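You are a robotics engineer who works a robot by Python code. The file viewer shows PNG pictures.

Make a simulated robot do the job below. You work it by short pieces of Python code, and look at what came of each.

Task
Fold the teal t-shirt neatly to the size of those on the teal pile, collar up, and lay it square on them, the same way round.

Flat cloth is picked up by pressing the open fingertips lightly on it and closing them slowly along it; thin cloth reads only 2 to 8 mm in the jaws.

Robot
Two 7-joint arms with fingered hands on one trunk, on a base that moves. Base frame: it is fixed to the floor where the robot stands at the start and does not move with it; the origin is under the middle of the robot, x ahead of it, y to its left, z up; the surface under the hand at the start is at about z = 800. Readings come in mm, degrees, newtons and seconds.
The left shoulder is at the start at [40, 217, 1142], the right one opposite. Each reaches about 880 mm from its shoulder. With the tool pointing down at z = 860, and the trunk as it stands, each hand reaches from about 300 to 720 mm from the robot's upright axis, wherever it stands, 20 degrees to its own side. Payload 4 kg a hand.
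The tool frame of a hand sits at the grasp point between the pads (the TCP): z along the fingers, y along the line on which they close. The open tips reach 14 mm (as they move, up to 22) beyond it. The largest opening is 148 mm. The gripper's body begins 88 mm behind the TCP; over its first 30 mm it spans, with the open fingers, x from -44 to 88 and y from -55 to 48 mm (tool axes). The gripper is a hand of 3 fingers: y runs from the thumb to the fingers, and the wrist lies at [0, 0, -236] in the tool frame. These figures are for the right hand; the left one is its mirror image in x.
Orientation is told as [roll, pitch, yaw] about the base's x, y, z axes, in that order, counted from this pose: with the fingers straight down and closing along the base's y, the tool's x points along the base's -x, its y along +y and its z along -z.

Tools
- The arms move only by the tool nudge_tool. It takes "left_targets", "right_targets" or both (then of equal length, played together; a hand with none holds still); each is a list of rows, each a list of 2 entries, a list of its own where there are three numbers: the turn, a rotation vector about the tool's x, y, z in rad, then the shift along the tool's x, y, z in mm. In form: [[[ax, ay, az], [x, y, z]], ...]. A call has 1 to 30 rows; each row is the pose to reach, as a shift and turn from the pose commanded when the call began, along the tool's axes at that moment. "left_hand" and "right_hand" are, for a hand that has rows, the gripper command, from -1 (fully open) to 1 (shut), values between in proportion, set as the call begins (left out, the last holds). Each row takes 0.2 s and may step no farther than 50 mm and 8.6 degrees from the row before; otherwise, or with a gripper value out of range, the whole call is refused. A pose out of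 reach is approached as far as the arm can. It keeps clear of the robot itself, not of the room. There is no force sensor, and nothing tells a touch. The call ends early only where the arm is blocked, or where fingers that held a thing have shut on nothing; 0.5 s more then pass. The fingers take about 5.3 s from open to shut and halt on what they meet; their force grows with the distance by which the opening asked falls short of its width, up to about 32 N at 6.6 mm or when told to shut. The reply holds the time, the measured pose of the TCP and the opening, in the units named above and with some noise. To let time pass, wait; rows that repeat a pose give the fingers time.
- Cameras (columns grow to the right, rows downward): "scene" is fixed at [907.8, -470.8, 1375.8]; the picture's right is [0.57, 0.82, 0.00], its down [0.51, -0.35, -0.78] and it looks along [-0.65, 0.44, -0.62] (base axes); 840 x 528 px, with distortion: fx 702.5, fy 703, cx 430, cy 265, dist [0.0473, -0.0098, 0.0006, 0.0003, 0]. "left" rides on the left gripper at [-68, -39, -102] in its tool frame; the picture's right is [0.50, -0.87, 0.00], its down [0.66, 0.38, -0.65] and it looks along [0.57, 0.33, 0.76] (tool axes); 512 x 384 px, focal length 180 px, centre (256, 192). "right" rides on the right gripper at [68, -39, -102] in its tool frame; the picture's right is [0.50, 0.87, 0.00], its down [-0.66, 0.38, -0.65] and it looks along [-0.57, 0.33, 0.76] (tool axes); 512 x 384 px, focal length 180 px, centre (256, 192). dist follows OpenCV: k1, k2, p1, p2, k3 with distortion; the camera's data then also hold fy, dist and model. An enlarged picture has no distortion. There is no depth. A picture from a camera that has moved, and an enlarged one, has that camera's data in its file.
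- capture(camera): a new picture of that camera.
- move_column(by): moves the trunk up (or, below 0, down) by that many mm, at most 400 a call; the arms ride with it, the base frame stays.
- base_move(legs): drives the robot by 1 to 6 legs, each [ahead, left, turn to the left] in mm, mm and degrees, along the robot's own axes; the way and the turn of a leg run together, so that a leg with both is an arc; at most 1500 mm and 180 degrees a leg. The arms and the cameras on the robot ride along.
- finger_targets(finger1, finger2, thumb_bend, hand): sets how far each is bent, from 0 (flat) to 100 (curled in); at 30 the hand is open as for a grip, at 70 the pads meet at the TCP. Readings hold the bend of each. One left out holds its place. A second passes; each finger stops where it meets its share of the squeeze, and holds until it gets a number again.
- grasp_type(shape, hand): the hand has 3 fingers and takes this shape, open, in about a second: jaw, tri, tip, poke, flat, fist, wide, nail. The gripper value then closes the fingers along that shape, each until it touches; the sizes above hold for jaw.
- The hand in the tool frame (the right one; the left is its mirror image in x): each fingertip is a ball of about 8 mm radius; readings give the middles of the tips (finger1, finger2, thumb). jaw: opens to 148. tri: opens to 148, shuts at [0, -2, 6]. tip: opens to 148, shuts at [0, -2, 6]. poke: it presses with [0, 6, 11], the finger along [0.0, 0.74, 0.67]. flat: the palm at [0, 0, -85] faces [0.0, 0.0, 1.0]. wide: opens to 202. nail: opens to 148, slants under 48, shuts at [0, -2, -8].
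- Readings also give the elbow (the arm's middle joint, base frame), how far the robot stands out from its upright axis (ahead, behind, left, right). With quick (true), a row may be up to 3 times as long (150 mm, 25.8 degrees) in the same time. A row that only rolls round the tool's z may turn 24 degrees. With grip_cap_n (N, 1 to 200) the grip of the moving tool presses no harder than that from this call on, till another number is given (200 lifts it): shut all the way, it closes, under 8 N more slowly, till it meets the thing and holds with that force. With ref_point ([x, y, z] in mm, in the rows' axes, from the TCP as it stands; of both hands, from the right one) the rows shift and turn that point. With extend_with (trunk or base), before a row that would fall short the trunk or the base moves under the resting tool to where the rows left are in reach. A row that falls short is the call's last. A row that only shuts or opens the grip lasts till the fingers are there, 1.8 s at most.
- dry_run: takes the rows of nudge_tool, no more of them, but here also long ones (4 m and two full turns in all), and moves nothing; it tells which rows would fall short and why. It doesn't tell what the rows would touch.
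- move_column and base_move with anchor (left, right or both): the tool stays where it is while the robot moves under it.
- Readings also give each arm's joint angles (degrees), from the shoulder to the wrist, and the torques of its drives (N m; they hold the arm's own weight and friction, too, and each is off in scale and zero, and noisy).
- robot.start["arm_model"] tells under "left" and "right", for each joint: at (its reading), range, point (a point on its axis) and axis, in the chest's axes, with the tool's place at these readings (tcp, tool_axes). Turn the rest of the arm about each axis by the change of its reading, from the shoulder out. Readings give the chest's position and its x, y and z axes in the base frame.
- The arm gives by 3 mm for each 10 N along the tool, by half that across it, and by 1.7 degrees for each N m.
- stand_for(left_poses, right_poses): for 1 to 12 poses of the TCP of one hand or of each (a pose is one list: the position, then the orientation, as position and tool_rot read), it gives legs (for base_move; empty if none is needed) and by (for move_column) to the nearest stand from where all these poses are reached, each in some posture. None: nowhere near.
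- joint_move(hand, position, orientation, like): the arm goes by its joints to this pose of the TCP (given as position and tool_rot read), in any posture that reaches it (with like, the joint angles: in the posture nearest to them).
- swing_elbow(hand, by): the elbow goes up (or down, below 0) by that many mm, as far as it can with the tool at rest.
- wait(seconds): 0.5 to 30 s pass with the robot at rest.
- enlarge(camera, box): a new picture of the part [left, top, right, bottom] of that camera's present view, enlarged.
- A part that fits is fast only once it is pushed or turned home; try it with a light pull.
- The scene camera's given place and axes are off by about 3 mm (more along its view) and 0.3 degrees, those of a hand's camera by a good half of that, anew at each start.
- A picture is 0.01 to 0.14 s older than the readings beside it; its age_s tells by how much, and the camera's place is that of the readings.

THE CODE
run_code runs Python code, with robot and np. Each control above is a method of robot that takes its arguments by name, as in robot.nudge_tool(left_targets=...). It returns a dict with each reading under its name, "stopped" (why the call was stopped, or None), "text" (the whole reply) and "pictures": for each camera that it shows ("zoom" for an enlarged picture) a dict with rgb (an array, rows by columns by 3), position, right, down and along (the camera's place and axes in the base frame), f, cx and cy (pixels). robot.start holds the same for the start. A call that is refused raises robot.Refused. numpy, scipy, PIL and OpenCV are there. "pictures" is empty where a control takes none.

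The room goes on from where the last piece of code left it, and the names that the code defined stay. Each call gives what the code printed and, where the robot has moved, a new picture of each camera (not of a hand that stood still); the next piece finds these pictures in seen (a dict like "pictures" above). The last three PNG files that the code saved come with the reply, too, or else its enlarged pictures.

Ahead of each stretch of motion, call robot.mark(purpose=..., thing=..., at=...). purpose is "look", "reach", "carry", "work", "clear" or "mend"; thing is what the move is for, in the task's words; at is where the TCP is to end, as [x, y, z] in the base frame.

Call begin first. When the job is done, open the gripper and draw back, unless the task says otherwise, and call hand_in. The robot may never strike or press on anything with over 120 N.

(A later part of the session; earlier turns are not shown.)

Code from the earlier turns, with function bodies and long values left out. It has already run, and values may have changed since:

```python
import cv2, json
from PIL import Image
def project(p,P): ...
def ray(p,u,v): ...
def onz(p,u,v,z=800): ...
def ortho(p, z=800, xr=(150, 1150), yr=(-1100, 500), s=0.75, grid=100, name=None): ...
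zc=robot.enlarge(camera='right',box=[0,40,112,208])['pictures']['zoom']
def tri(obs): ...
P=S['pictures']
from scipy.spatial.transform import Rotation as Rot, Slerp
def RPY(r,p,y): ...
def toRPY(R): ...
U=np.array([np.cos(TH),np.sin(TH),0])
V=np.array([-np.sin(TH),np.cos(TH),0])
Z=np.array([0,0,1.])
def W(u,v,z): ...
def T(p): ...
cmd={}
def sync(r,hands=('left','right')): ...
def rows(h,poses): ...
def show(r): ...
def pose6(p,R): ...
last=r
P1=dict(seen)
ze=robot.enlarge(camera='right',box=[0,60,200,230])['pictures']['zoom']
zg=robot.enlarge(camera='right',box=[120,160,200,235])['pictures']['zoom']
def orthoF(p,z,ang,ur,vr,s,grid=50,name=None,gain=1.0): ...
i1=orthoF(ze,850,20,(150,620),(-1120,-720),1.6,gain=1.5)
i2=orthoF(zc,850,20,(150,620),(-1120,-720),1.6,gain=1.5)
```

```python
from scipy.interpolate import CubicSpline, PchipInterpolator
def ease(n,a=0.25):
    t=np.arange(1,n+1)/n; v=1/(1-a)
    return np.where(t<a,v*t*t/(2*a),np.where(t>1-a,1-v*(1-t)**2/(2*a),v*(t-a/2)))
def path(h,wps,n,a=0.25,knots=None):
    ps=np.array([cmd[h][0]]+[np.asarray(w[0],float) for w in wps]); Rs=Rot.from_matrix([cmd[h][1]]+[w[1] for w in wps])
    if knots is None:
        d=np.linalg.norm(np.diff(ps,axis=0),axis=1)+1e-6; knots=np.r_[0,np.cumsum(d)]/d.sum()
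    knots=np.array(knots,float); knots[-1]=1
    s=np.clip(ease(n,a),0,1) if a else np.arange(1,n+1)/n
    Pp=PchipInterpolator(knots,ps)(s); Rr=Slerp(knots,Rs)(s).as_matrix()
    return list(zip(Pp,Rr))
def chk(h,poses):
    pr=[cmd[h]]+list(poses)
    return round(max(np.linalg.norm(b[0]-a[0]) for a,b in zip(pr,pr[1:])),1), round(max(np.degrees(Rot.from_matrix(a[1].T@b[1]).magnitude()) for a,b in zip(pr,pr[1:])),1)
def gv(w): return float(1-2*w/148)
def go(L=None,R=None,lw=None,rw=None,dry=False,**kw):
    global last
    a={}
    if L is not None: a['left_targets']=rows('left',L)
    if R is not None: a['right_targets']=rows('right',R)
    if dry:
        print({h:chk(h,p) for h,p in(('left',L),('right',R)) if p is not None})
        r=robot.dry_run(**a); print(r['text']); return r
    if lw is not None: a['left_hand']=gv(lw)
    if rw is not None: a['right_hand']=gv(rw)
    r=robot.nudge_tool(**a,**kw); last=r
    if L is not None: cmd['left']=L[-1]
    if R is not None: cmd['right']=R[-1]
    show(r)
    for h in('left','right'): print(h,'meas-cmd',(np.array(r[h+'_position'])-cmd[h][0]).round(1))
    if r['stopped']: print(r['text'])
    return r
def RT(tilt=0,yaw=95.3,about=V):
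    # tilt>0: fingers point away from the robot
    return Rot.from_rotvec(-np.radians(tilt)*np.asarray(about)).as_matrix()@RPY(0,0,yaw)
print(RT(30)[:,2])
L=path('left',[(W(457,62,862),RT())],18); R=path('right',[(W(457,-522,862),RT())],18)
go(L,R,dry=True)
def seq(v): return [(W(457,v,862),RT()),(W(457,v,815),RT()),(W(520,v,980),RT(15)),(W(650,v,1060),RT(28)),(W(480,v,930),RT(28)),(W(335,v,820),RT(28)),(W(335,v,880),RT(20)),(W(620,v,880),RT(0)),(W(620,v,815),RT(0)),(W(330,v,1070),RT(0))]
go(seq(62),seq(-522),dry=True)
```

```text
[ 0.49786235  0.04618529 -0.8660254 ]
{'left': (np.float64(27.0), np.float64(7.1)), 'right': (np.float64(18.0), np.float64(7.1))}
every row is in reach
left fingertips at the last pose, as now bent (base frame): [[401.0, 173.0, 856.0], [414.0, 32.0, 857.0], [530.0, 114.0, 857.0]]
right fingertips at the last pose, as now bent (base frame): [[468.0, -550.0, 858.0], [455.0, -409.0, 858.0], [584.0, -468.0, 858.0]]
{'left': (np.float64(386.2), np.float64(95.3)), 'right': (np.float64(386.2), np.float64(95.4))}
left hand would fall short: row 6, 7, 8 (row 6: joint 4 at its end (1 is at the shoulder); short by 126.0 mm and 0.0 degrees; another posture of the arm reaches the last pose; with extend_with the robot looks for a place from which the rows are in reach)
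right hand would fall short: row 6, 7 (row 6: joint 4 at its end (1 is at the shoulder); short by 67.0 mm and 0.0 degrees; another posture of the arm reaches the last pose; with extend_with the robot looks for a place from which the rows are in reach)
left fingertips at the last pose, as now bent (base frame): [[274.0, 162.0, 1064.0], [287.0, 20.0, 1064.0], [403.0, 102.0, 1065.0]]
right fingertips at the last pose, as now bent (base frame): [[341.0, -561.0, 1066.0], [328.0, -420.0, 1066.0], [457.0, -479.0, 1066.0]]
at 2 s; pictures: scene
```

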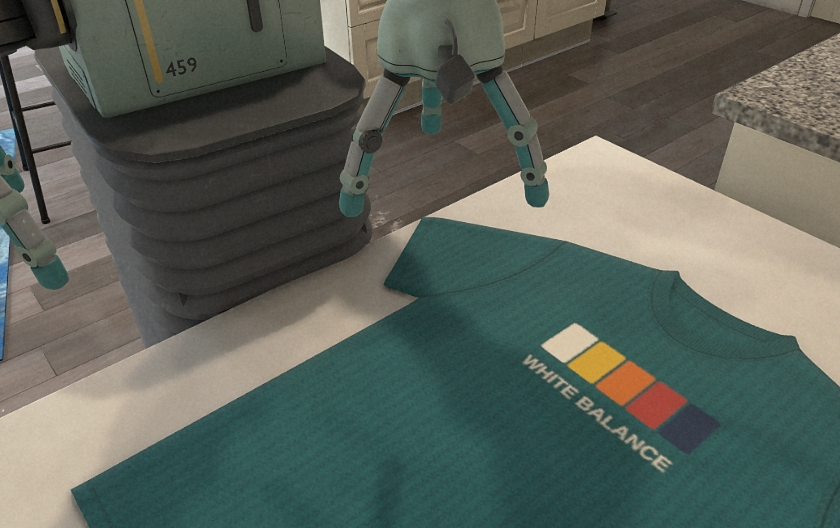

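```python
def dense(wps,step=60):
    out=[]
    for (p0,Ra),(p1,Rb) in zip(wps,wps[1:]):
        n=max(1,int(np.ceil(np.linalg.norm(p1-p0)/step)))
        sl=Slerp([0,1],Rot.from_matrix([Ra,Rb]))
        out+=[(p0+(p1-p0)*k/n,sl(k/n).as_matrix()) for k in range(1,n+1)]
    return out
for uf,t1,t2 in((345,20,0),(345,20,10),(360,20,15)):
    def seq(v): return [(W(457,v,862),RT()),(W(457,v,815),RT()),(W(520,v,980),RT(10)),(W(650,v,1060),RT(t1)),(W(490,v,930),RT((t1+t2)/2)),(W(uf,v,818),RT(t2)),(W(uf,v,880),RT(t2)),(W(uf+282,v,880),RT(0)),(W(uf+282,v,815),RT(0)),(W(uf+180,v,980),RT(0)),(W(uf-10,v,1070),RT(0)),(W(uf+275,v,818),RT(0))]
    print(uf,t1,t2); go(seq(62),seq(-522),dry=True)
```

```text
345 20 0
{'left': (np.float64(380.4), np.float64(95.3)), 'right': (np.float64(380.4), np.float64(95.4))}
every row is in reach
left fingertips at the last pose, as now bent (base frame): [[563.0, 188.0, 813.0], [576.0, 47.0, 813.0], [692.0, 129.0, 813.0]]
right fingertips at the last pose, as now bent (base frame): [[630.0, -535.0, 814.0], [617.0, -394.0, 814.0], [746.0, -453.0, 814.0]]
345 20 10
{'left': (np.float64(380.4), np.float64(95.3)), 'right': (np.float64(380.4), np.float64(95.4))}
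left hand would fall short: row 6, 7 (row 6: joint 4 at its end (1 is at the shoulder); short by 12.0 mm and 0.0 degrees; another posture of the arm reaches the last pose; with extend_with the robot looks for a place from which the rows are in reach)
left fingertips at the last pose, as now bent (base frame): [[563.0, 188.0, 813.0], [576.0, 47.0, 813.0], [692.0, 129.0, 813.0]]
right fingertips at the last pose, as now bent (base frame): [[630.0, -535.0, 814.0], [617.0, -394.0, 814.0], [746.0, -453.0, 814.0]]
360 20 15
{'left': (np.float64(380.4), np.float64(95.3)), 'right': (np.float64(380.4), np.float64(95.4))}
left hand would fall short: row 6, 7 (row 6: joint 4 at its end (1 is at the shoulder); short by 19.0 mm and 0.0 degrees; another posture of the arm reaches the last pose; with extend_with the robot looks for a place from which the rows are in reach)
left fingertips at the last pose, as now bent (base frame): [[578.0, 189.0, 813.0], [591.0, 48.0, 813.0], [707.0, 130.0, 813.0]]
right fingertips at the last pose, as now bent (base frame): [[645.0, -534.0, 814.0], [632.0, -392.0, 814.0], [761.0, -452.0, 814.0]]
at 2 s; pictures: scene
```

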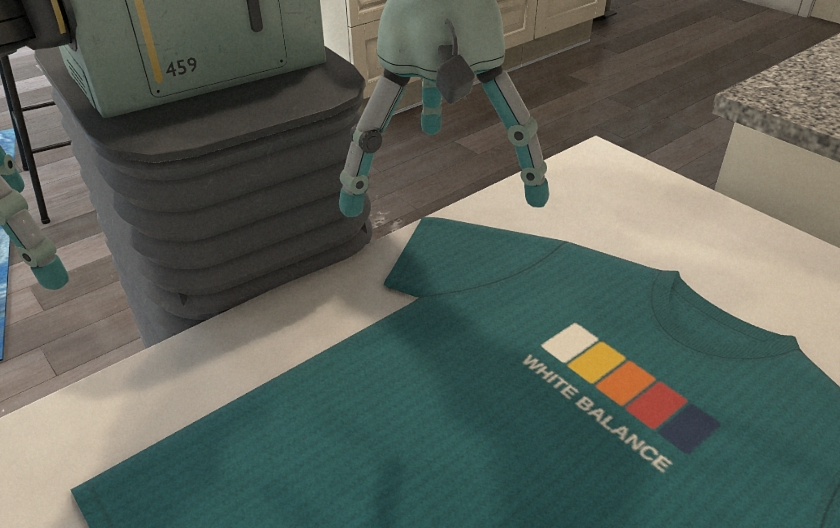

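```python
robot.mark(purpose='reach',thing='teal t-shirt',at=W(457,-522,855).round().tolist())
L=path('left',[(W(457,62,855),RT())],18); R=path('right',[(W(457,-522,855),RT())],18)
r=go(L,R,lw=64,rw=64)
```

```text
t 7.3 stopped None base [27.4, -222.4, -0.0] chest [34.4, -223.6, 1141.6]
left [448.0, 106.2, 855.6] uvz [455.9  64.4 855.6] [0.2, 0.0, 95.3] w 64.3 tips [[-33.8, 19.9, 5.1], [33.9, 18.8, 6.2], [0.0, -40.1, 5.5]] bend [53.0, 53.0, 52.0] 
   q [87.2, 64.3, -95.9, 117.0, -125.7, 99.8, 27.8] tq [14.19, 1.98, 6.18, 0.39, 0.24, -0.01, 0.06] elbow [255.0, 309.0, 1130.0]
right [502.2, -475.9, 857.5] uvz [ 456.1 -520.3  857.5] [0.1, 0.3, 95.2] w 63.7 tips [[34.2, 20.2, 6.0], [-33.4, 19.7, 6.7], [0.4, -39.9, 6.4]] bend [53.0, 53.0, 53.0] 
   q [84.8, 49.1, -91.5, 108.0, -127.8, 104.1, 21.2] tq [12.12, 0.66, 7.76, 1.89, -0.09, 0.11, 0.07] elbow [330.0, -697.0, 1118.0]
left meas-cmd [-1.3  2.3  0.6]
right meas-cmd [-1.1  1.7  2.5]
at 7 s; pictures: scene, right, left
```

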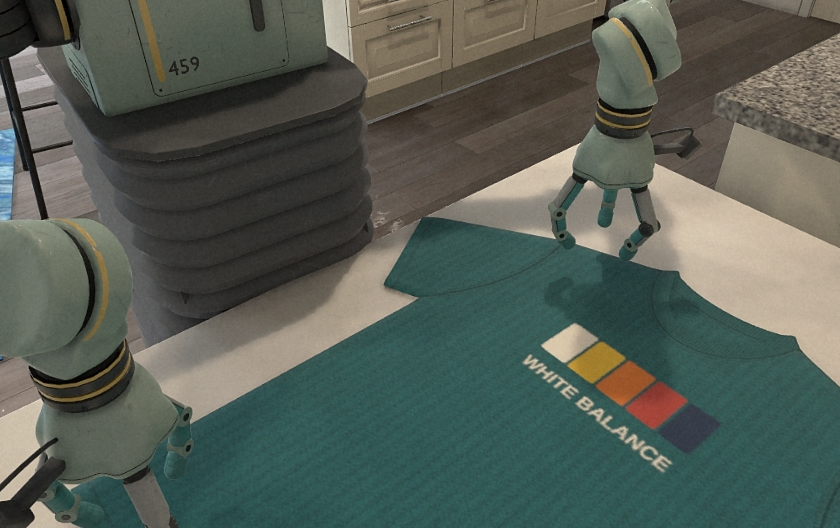

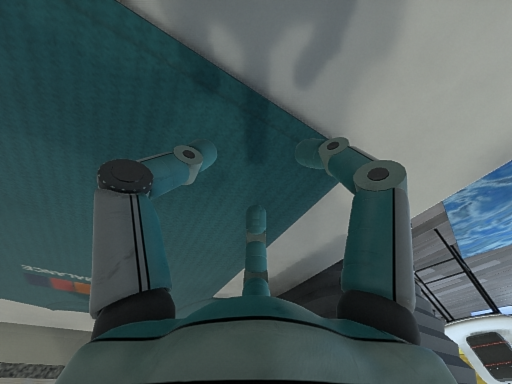

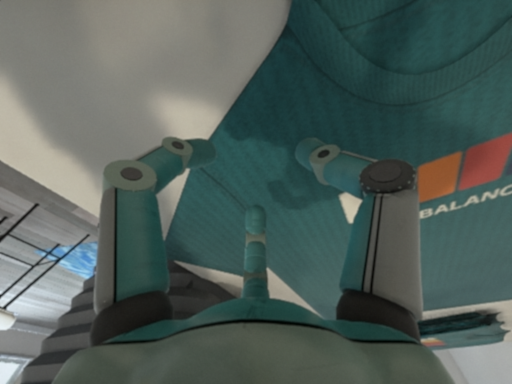

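```python
P2=dict(seen)
def zscan(pa,pb,ur,vr,zs,s=2):
    out=[]
    for z in zs:
        a=orthoF(pa,z,5.3,ur,vr,s,grid=0).astype('f4'); b=orthoF(pb,z,5.3,ur,vr,s,grid=0).astype('f4')
        a=a[...,0]; b=b[...,0]
        a=cv2.GaussianBlur(a,(0,0),2); b=cv2.GaussianBlur(b,(0,0),2)
        out.append((z,round(float(np.corrcoef(a.ravel(),b.ravel())[0,1]),3)))
    return out
print(zscan(P2['left'],P1['left'],(600,690),(-100,-20),range(796,812,1)))
print(zscan(P2['right'],P1['right'],(490,580),(-575,-548),range(796,812,1)))
i1=orthoF(P2['left'],804,5.3,(330,700),(-130,200),1.8,gain=1.4); i2=orthoF(P2['right'],804,5.3,(330,700),(-630,-300),1.8,gain=1.6)
Image.fromarray(np.hstack([i1,i2])).save('a.png')
z=robot.enlarge(camera='right',box=[110,0,330,150])['pictures']['zoom']
Image.fromarray(cv2.resize(np.clip(z['rgb']*1.6,0,255).astype('u1'),None,fx=2,fy=2,interpolation=cv2.INTER_CUBIC)).save('b.png')
```

```text
[(796, 0.538), (797, 0.586), (798, 0.634), (799, 0.684), (800, 0.738), (801, 0.795), (802, 0.852), (803, 0.899), (804, 0.929), (805, 0.936), (806, 0.923), (807, 0.895), (808, 0.86), (809, 0.821), (810, 0.783), (811, 0.745)]
[(796, 0.648), (797, 0.648), (798, 0.647), (799, 0.645), (800, 0.643), (801, 0.641), (802, 0.638), (803, 0.636), (804, 0.633), (805, 0.63), (806, 0.627), (807, 0.624), (808, 0.62), (809, 0.617), (810, 0.612), (811, 0.607)]
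at 7 s; pictures: a.png, b.png
```

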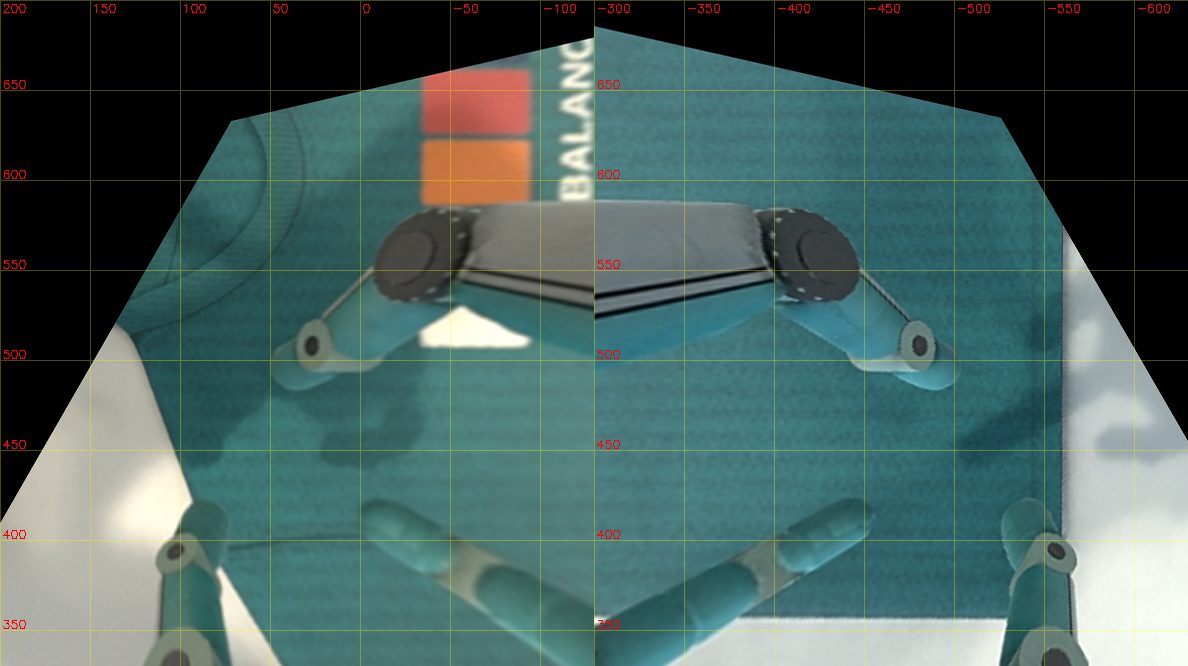

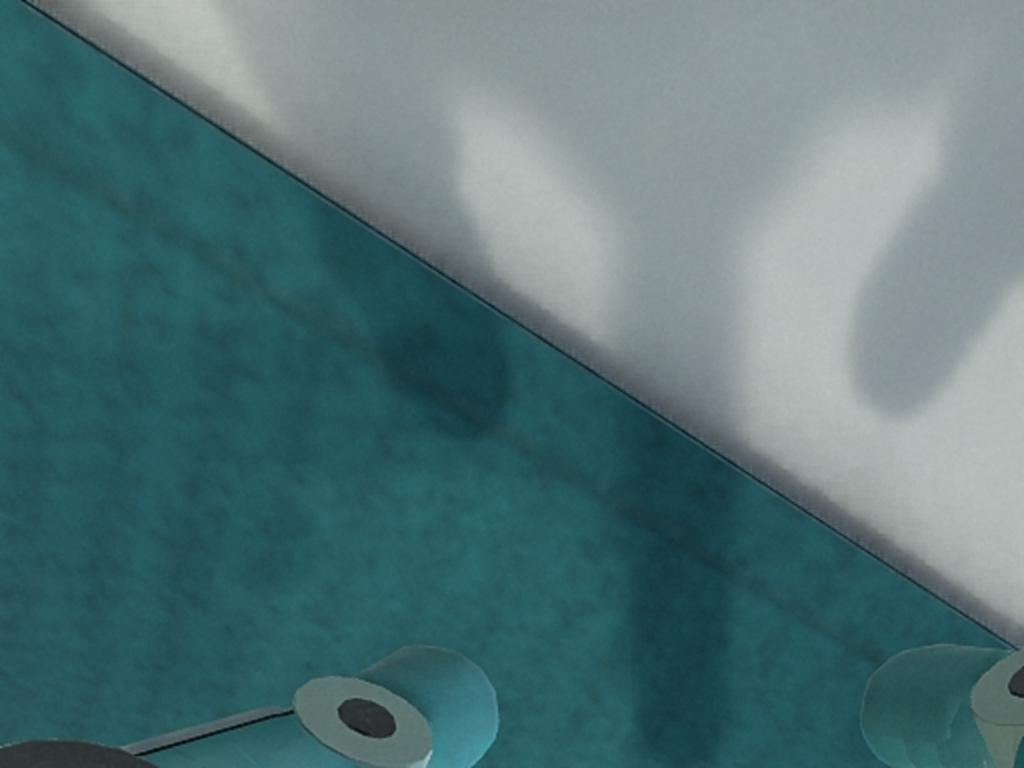

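```python
sync(last)
robot.mark(purpose='reach',thing='teal t-shirt',at=W(457,-522,813).round().tolist())
L=path('left',[(W(458,58,813.5),RT())],6,a=0.45); R=path('right',[(W(458,-521,813.5),RT())],6,a=0.45)
r=go(L,R)
```

```text
t 9.2 stopped None base [27.3, -222.4, -0.0] chest [33.0, -223.4, 1141.7]
left [450.9, 99.7, 816.1] uvz [458.2  57.6 816.1] [-0.4, 0.1, 95.3] w 64.3 tips [[-33.8, 19.9, 5.1], [33.1, 19.8, 5.7], [0.0, -40.1, 5.5]] bend [53.0, 54.0, 52.0] 
   q [81.5, 62.5, -96.3, 115.4, -128.4, 94.4, 31.2] tq [12.14, 2.06, 3.75, 0.33, 0.28, -0.08, 0.01] elbow [263.0, 303.0, 1110.0]
right [504.4, -475.9, 816.5] uvz [ 458.3 -520.5  816.5] [-0.1, 0.0, 95.2] w 64.1 tips [[34.2, 20.2, 6.0], [-33.4, 19.7, 6.7], [-0.2, -39.0, 5.7]] bend [53.0, 53.0, 53.0] 
   q [79.7, 48.4, -91.8, 105.7, -129.8, 99.2, 22.3] tq [10.9, 1.3, 5.46, 1.32, -0.27, -0.09, 0.08] elbow [330.0, -694.0, 1094.0]
left meas-cmd [ 0.2 -0.4  2.6]
right meas-cmd [0.2 0.6 3. ]
at 9 s; pictures: scene, right, left
```

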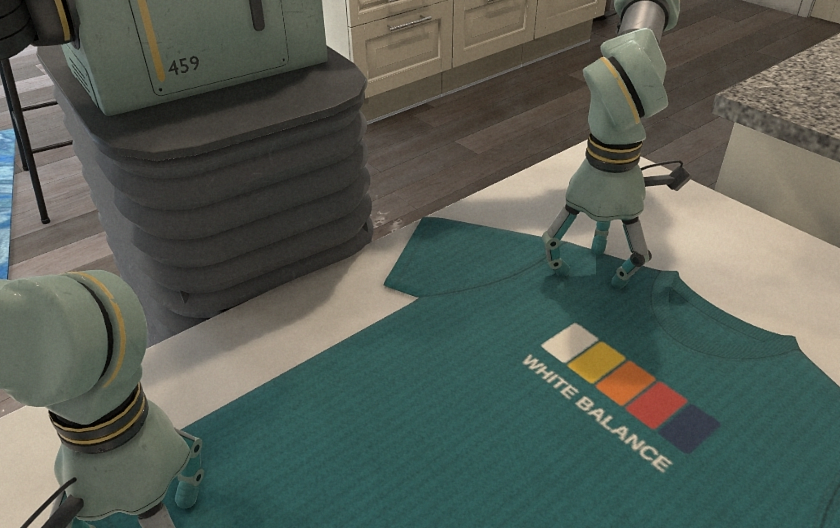

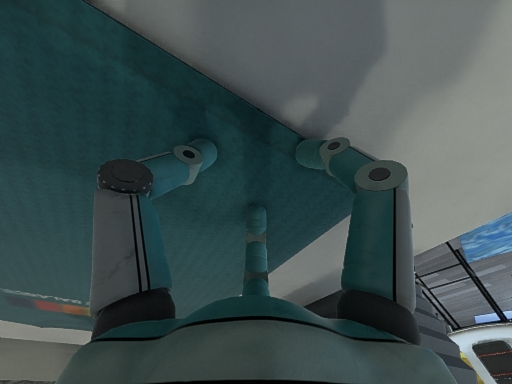

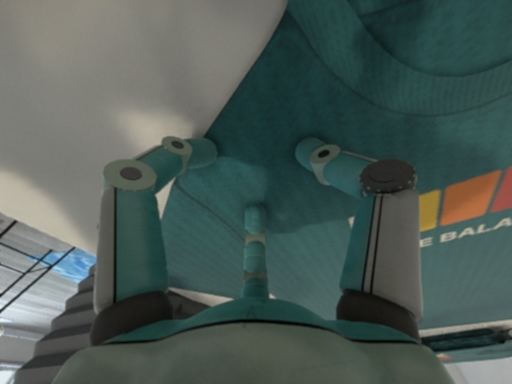

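```python
robot.mark(purpose='work',thing='teal t-shirt',at=W(466,-501,814).round().tolist())
L=path('left',[(W(466,38,814),RT())],12,a=0.1); R=path('right',[(W(466,-501,814),RT())],12,a=0.1)
r=go(L+L[-1:],R+R[-1:],lw=0,rw=0)
```

```text
t 14.7 stopped None base [27.4, -222.4, -0.0] chest [33.5, -223.5, 1141.6]
left [460.9, 81.4, 816.0] uvz [466.4  38.5 816. ] [-0.5, 0.0, 95.3] w 6.5 tips [[-7.9, 9.7, 4.6], [9.6, 5.9, -0.4], [0.0, -3.8, 5.2]] bend [68.0, 71.0, 70.0] 
   q [81.5, 59.3, -95.9, 114.5, -128.9, 95.2, 33.0] tq [12.59, 1.29, 4.6, 0.44, 0.24, -0.32, 0.14] elbow [280.0, 291.0, 1108.0]
right [510.5, -456.1, 816.0] uvz [ 466.2 -501.3  816. ] [-0.2, 0.0, 95.2] w 6.8 tips [[9.9, 8.4, 4.7], [-11.1, 7.0, 0.6], [-1.0, -2.7, 4.6]] bend [68.0, 70.0, 70.0] 
   q [79.7, 45.4, -91.7, 104.7, -130.3, 99.7, 24.1] tq [11.25, 0.66, 5.94, 1.74, -0.09, -0.16, 0.11] elbow [343.0, -680.0, 1092.0]
left meas-cmd [0.4 0.5 2. ]
right meas-cmd [ 0.2 -0.3  2. ]
at 15 s; pictures: scene, right, left
```

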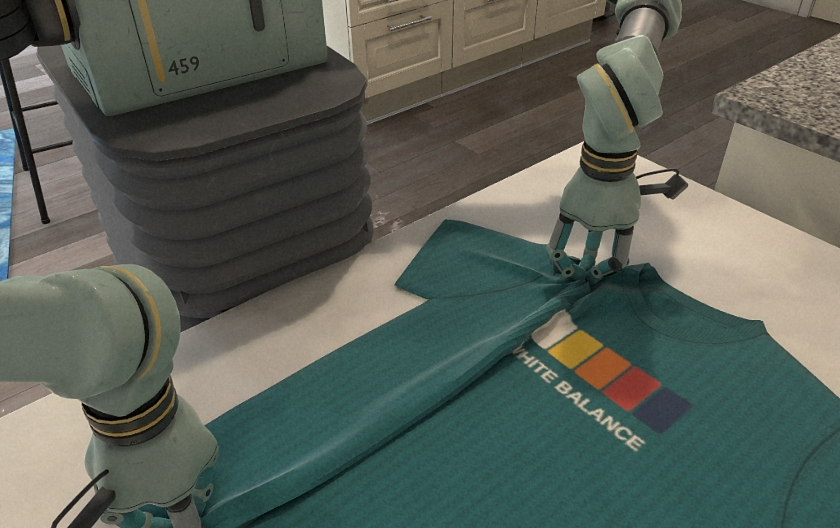

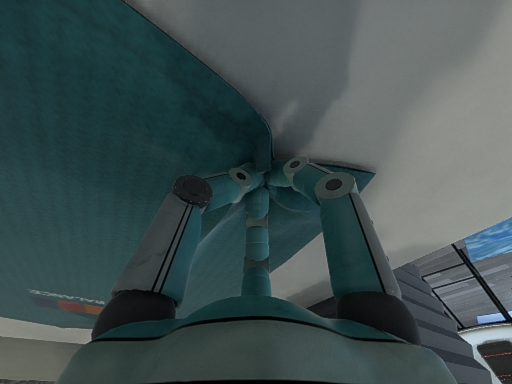

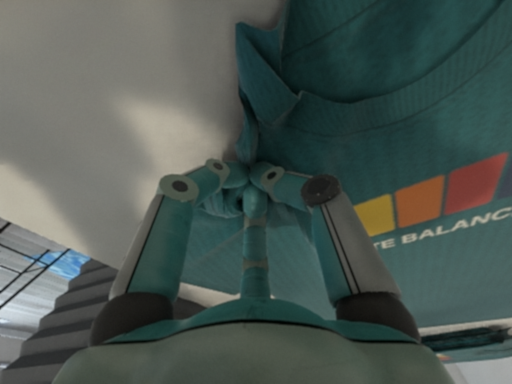

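```python
def big(p,name,g=1.5,f=2):
    Image.fromarray(cv2.resize(np.clip(p['rgb']*g,0,255).astype('u1'),None,fx=f,fy=f,interpolation=cv2.INTER_CUBIC)).save(name)
def zoom(cam,box,name,g=1.5,f=2):
    z=robot.enlarge(camera=cam,box=box)['pictures']['zoom']; big(z,name,g,f); return z
zoom('right',[190,90,390,240],'a.png',1.8)
zoom('left',[170,10,370,240],'b.png',1.6)
zoom('scene',[480,220,720,370],'c.png',1.5,1)
```

```text
at 15 s; pictures: a.png, b.png, c.png
```

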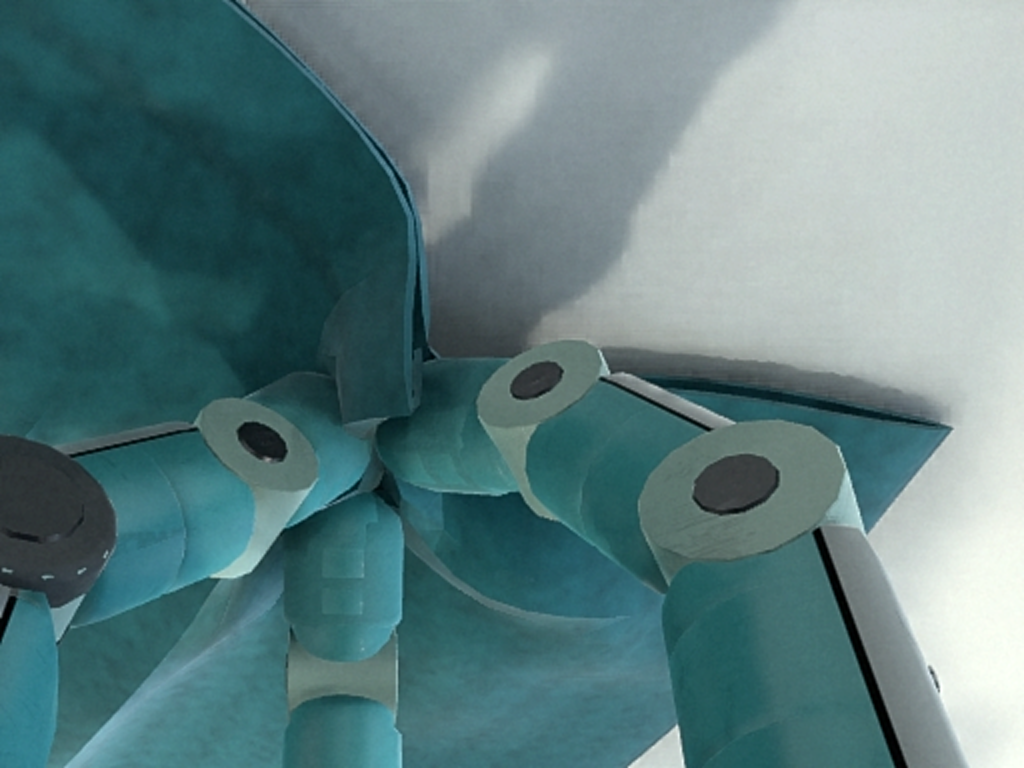

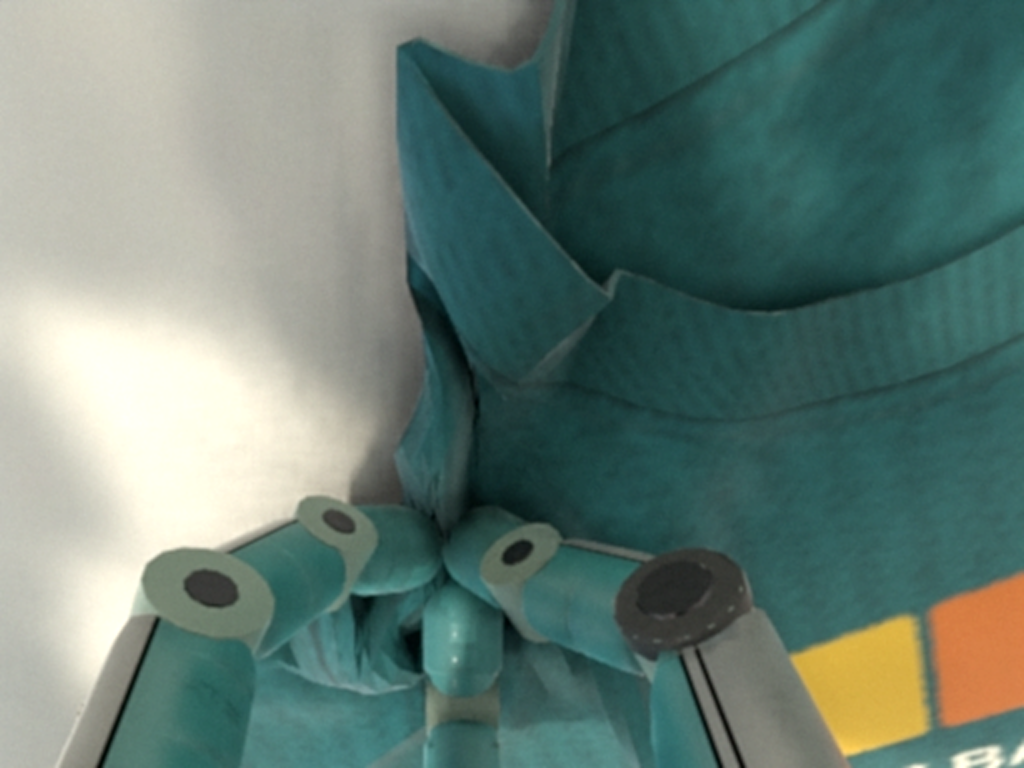

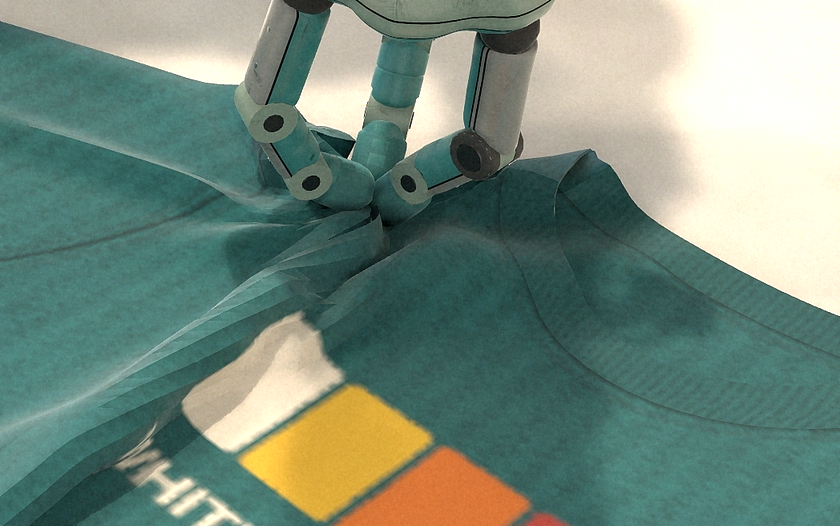

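```python
robot.mark(purpose='work',thing='teal t-shirt',at=W(640,-501,1068).round().tolist())
def wp(v): return [(W(480,v,880),RT(3)),(W(545,v,990),RT(11)),(W(640,v,1068),RT(20))]
L=path('left',wp(38),15); R=path('right',wp(-501),15)
print(chk('left',L))
r=go(L,R)
```

```text
(np.float64(29.1), np.float64(2.1))
t 18.3 stopped None base [27.4, -222.4, -0.0] chest [35.6, -223.5, 1141.6]
left [633.1, 97.1, 1069.1] uvz [ 639.4   38.2 1069.1] [-20.5, -0.1, 95.2] w 6.3 tips [[-7.9, 9.7, 4.6], [8.3, 5.0, 0.4], [0.0, -3.8, 5.2]] bend [68.0, 71.0, 70.0] 
   q [107.8, 48.1, -90.2, 88.2, -127.8, 107.9, 10.5] tq [18.31, -2.54, 6.37, -1.51, -0.18, -0.42, 0.08] elbow [323.0, 244.0, 1224.0]
right [683.7, -439.4, 1067.9] uvz [ 640.2 -500.7 1067.9] [-20.0, -0.1, 95.6] w 6.7 tips [[9.3, 9.1, 4.8], [-11.1, 7.0, 0.6], [-1.0, -2.7, 4.6]] bend [68.0, 70.0, 70.0] 
   q [104.5, 32.8, -87.3, 75.4, -126.4, 105.4, 3.9] tq [15.42, -1.44, 6.88, 0.84, -0.35, -0.35, 0.14] elbow [382.0, -613.0, 1225.0]
left meas-cmd [-0.7  0.1  1.1]
right meas-cmd [ 0.2  0.3 -0.1]
at 18 s; pictures: scene, right, left
```

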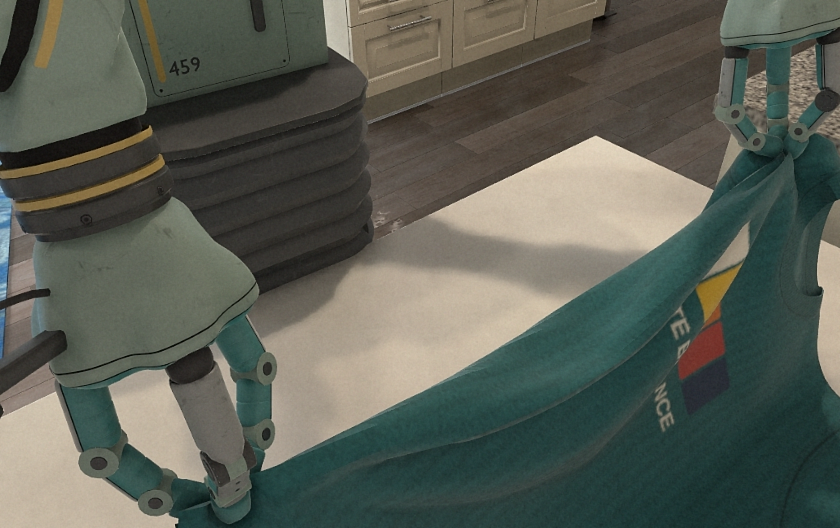

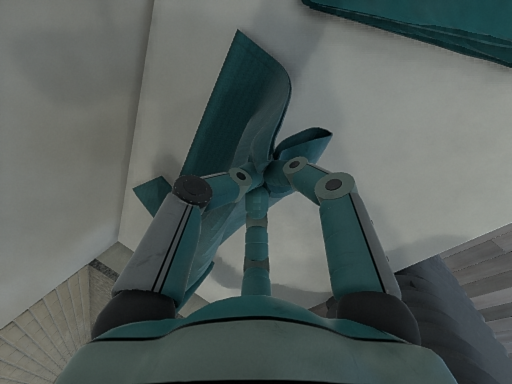

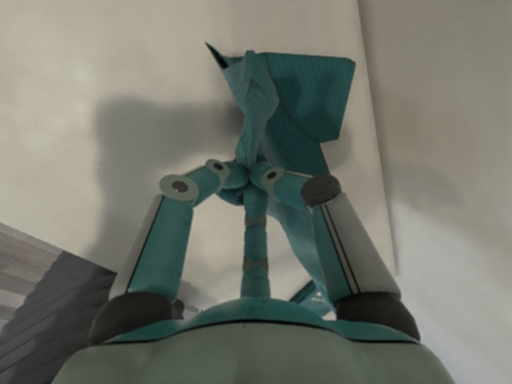

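```python
P3=dict(seen)
zoom('right',[120,10,380,320],'a.png',1.8)
zoom('left',[160,20,380,230],'b.png',1.6)
def onu(p,uu,vv,u0):
    d=ray(p,uu,vv); o=np.array(p['position']); return T(o+d*(u0-o@U)/(d@U)).round(0)
for q in((300,452),(400,402),(500,345),(600,280),(680,228),(720,175)): print(q,onu(P3['scene'],*q,640))
print('far hem corner',T(onz(P3['right'],238,29,803)).round(), 'far sleeve',T(onz(P3['left'],354,62,803)).round(),T(onz(P3['left'],339,139,803)).round(),T(onz(P3['left'],320,143,803)).round())
print('tip',T(onz(P3['left'],206,42,803)).round(),T(onz(P3['left'],206,42,850)).round())
```

```text
(300, 452) [ 640. -458. 1068.]
(400, 402) [ 640. -392. 1057.]
(500, 345) [ 640. -310. 1052.]
(600, 280) [ 640. -210. 1053.]
(680, 228) [ 640. -115. 1055.]
(720, 175) [ 640.  -75. 1088.]
far hem corner [ 812. -560.  803.] far sleeve [948. -30. 803.] [ 871. -169.  803.] [ 821. -145.  803.]
tip [704. 141. 803.] [696. 136. 850.]
at 19 s; pictures: a.png, b.png
```

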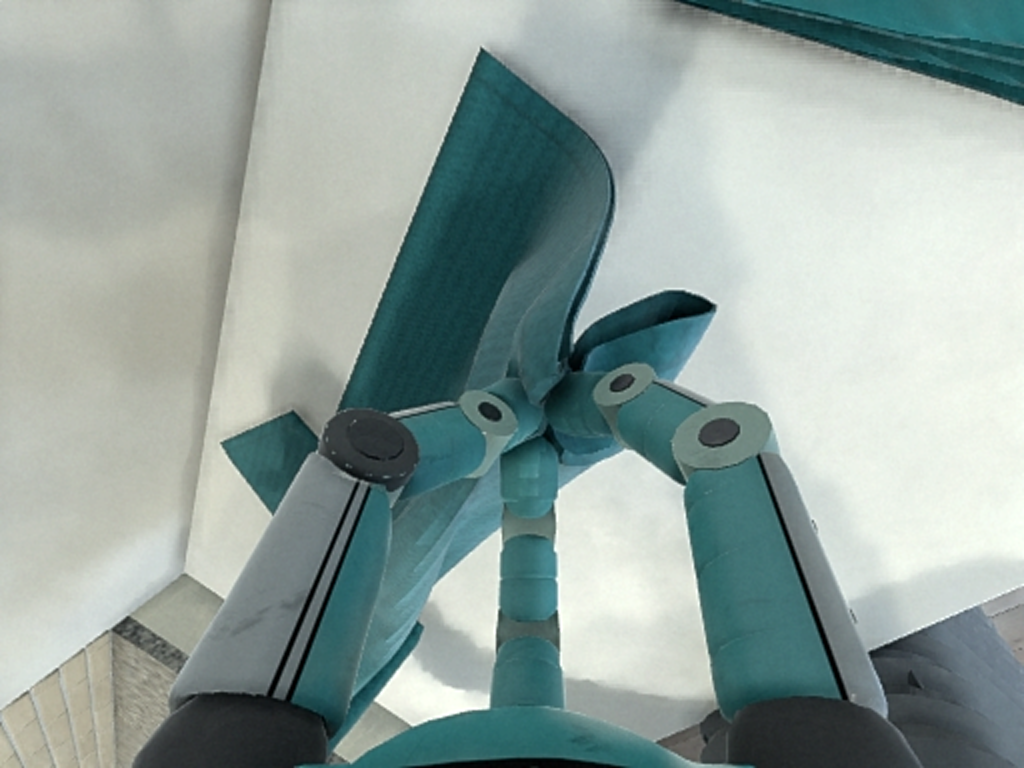

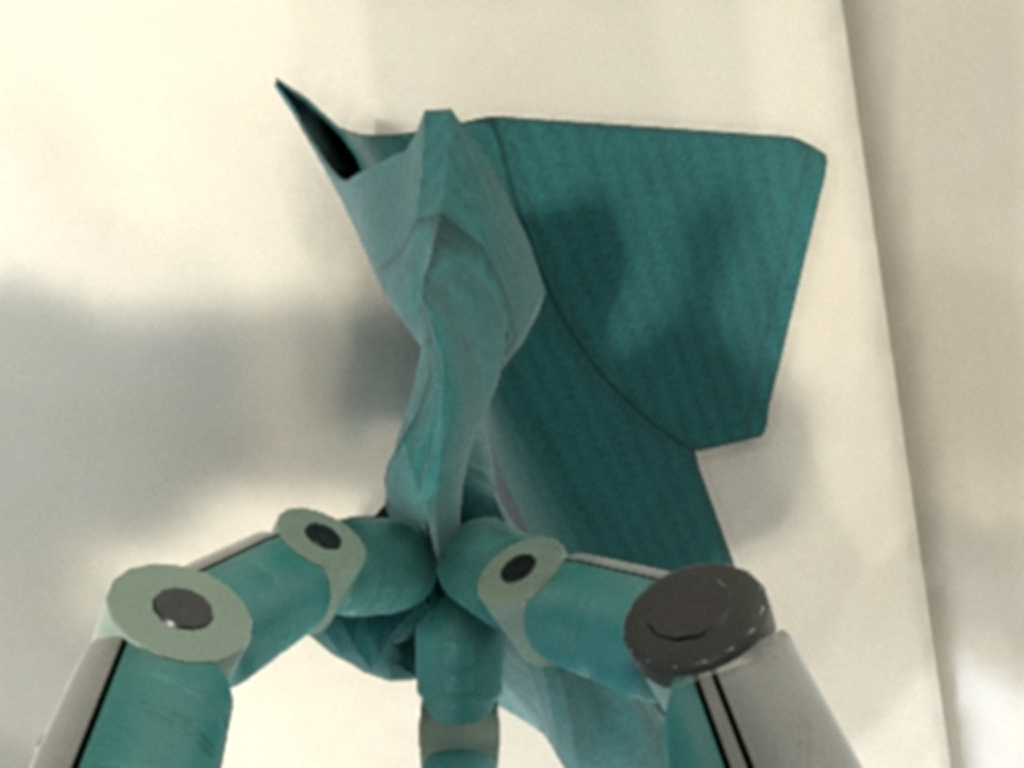

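```python
robot.mark(purpose='work',thing='teal t-shirt',at=W(460,-504,910).round().tolist())
L=path('left',[(W(460,42,912),RT(11))],11); R=path('right',[(W(460,-504,912),RT(11))],11)
print(chk('left',L))
r=go(L,R)
```

```text
(np.float64(28.9), np.float64(1.1))
t 21.6 stopped None base [27.4, -222.4, -0.0] chest [34.4, -223.6, 1141.4]
left [454.2, 84.1, 912.2] uvz [460.   41.8 912.2] [-11.3, 0.1, 95.3] w 6.3 tips [[-7.9, 9.7, 4.6], [8.3, 5.0, 0.4], [0.0, -3.8, 5.2]] bend [68.0, 71.0, 70.0] 
   q [92.7, 65.5, -92.6, 128.0, -131.7, 102.2, 36.5] tq [12.53, 1.13, 5.44, -0.26, 0.15, -0.15, 0.07] elbow [249.0, 312.0, 1149.0]
right [505.0, -458.9, 911.6] uvz [ 460.5 -503.6  911.6] [-11.2, -0.1, 95.6] w 6.7 tips [[9.3, 9.1, 4.8], [-11.1, 7.0, 0.6], [-1.0, -2.7, 4.6]] bend [68.0, 70.0, 70.0] 
   q [89.3, 51.7, -88.4, 118.9, -132.2, 103.3, 29.6] tq [11.49, 0.37, 7.26, 1.47, -0.15, 0.16, 0.06] elbow [319.0, -709.0, 1140.0]
left meas-cmd [ 0.  -0.2  0.2]
right meas-cmd [ 0.4  0.5 -0.4]
at 22 s; pictures: scene, right, left
```

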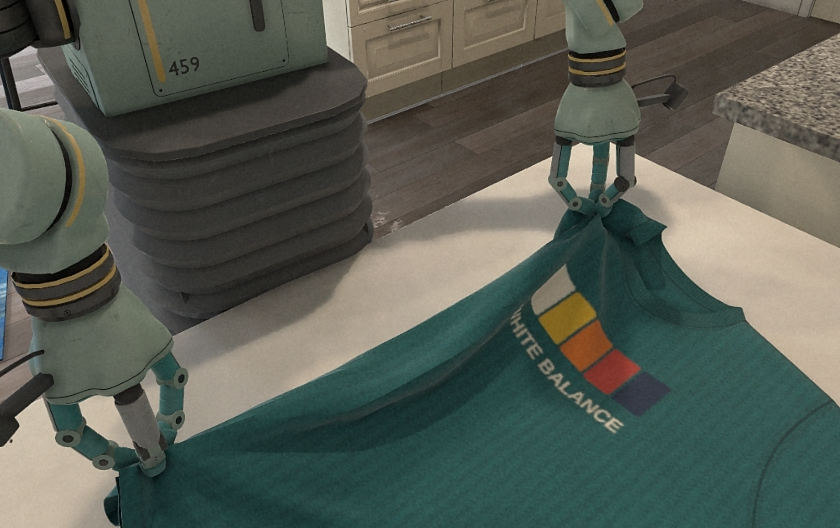

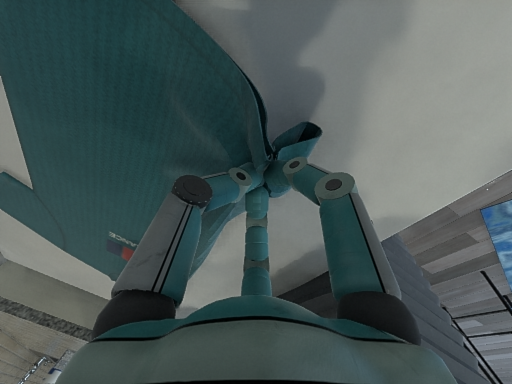

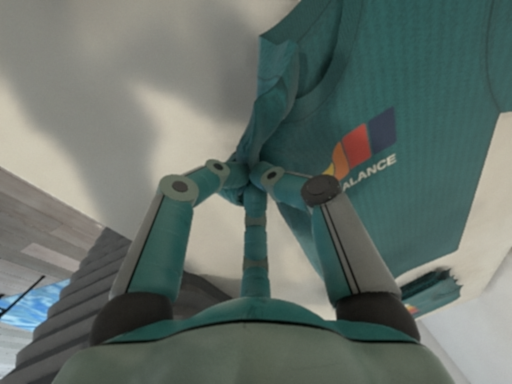

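```python
P4=dict(seen)
zoom('right',[200,70,370,220],'a.png',1.8)
zoom('scene',[60,420,230,528],'b.png',1.6,1)
for zz in (805,830,850,870): print(zz,T(onz(P4['right'],322,130,zz)).round(),T(onz(P4['right'],306,122,zz)).round(), project(P4['scene'],onz(P4['right'],322,130,zz))[0].round(),project(P4['scene'],onz(P4['right'],306,122,zz))[0].round())
orthoF(P4['left'],804,5.3,(330,900),(-600,200),1.3,gain=1.4,name='c.png')
```

```text
805 [ 415. -539.  805.] [ 435. -536.  805.] [119. 525.] [131. 539.]
830 [ 423. -543.  830.] [ 440. -540.  830.] [110. 517.] [121. 530.]
850 [ 428. -546.  850.] [ 444. -543.  850.] [102. 510.] [112. 522.]
870 [ 434. -549.  870.] [ 448. -547.  870.] [ 94. 503.] [103. 514.]
at 22 s; pictures: a.png, b.png, c.png
```

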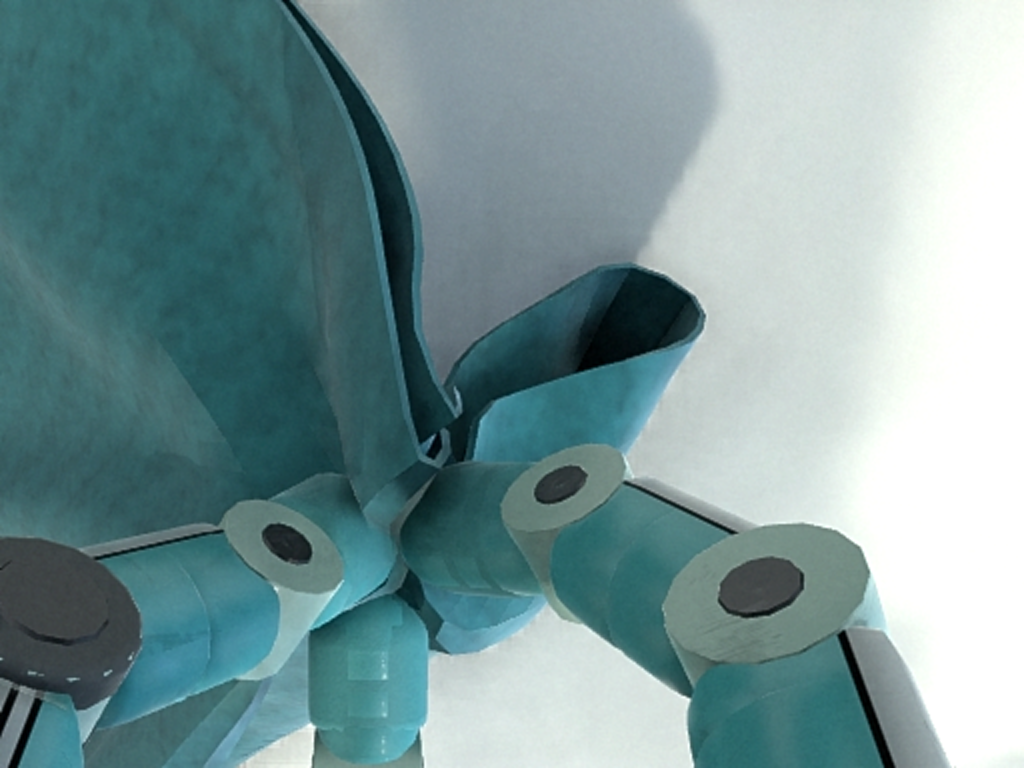

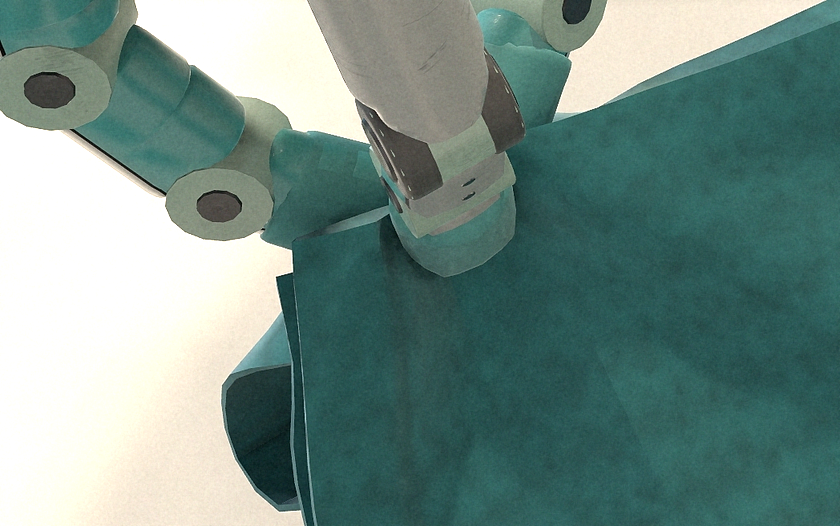

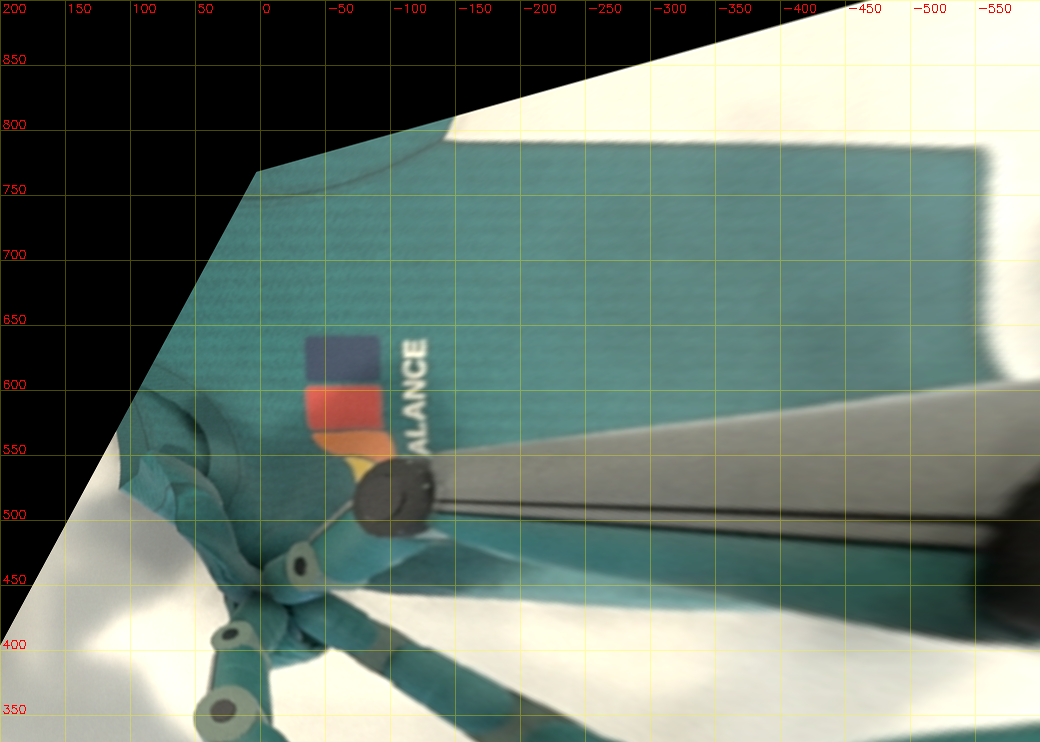

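```python
def wp(v): return [(W(452,v,866),RT(9)),(W(400,v,838),RT(5)),(W(338,v,821),RT(0))]
L=path('left',wp(43),11); R=path('right',wp(-505),11)
d=go(L,R,dry=True)
if 'every row is in reach' in d['text']:
    robot.mark(purpose='work',thing='teal t-shirt',at=W(338,-505,821).round().tolist())
    r=go(L,R)
```

```text
{'left': (np.float64(23.5), np.float64(1.6)), 'right': (np.float64(23.6), np.float64(1.6))}
every row is in reach
left fingertips at the last pose, as now bent (base frame): [[322.0, 81.0, 815.0], [329.0, 65.0, 821.0], [337.0, 74.0, 816.0]]
right fingertips at the last pose, as now bent (base frame): [[375.0, -481.0, 815.0], [375.0, -461.0, 819.0], [386.0, -471.0, 815.0]]
t 24.6 stopped None base [27.4, -222.4, -0.0] chest [33.7, -223.6, 1141.9]
left [333.5, 73.7, 821.0] uvz [338.9  42.6 821. ] [-0.1, -0.1, 95.1] w 6.3 tips [[-7.9, 9.7, 4.6], [8.3, 5.0, 0.4], [0.0, -3.8, 5.2]] bend [68.0, 71.0, 70.0] 
   q [79.4, 69.8, -98.8, 140.8, -137.0, 97.5, 48.1] tq [9.96, 2.3, 4.13, 1.51, 0.39, 0.18, 0.09] elbow [221.0, 325.0, 1110.0]
right [383.2, -471.5, 821.0] uvz [ 338.  -504.9  821. ] [-0.1, -0.2, 95.5] w 6.7 tips [[9.3, 9.1, 4.8], [-11.1, 7.0, 0.6], [-1.0, -2.7, 4.6]] bend [68.0, 70.0, 70.0] 
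   q [76.9, 57.7, -92.7, 132.8, -136.4, 101.9, 38.9] tq [9.22, 2.08, 5.16, 2.94, 0.05, 0.59, 0.13] elbow [284.0, -733.0, 1091.0]
left meas-cmd [ 0.9 -0.3  0. ]
right meas-cmd [-0.   0.1  0. ]
at 25 s; pictures: scene, right, left
```

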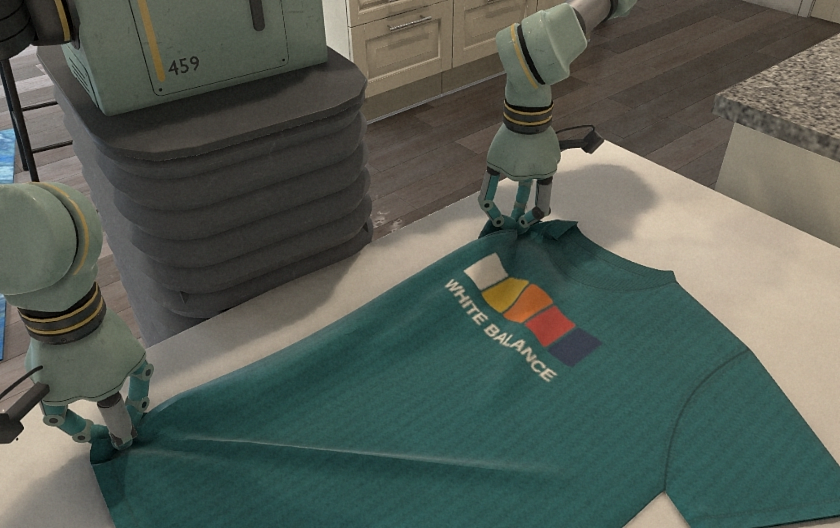

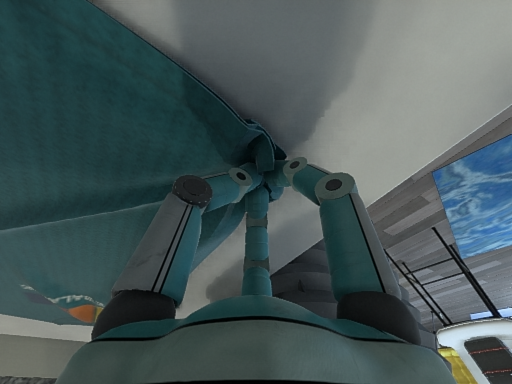

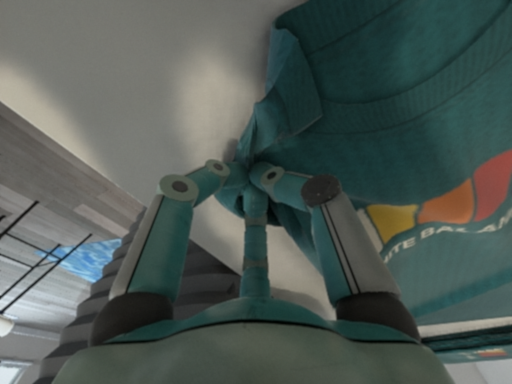

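```python
P5=dict(seen)
zoom('right',[200,90,340,230],'a.png',1.8)
zoom('left',[180,10,420,260],'b.png',1.6)
orthoF(P5['scene'],807,5.3,(250,900),(-620,200),1.4,gain=1.4,name='c.png')
```

```text
at 25 s; pictures: a.png, b.png, c.png
```

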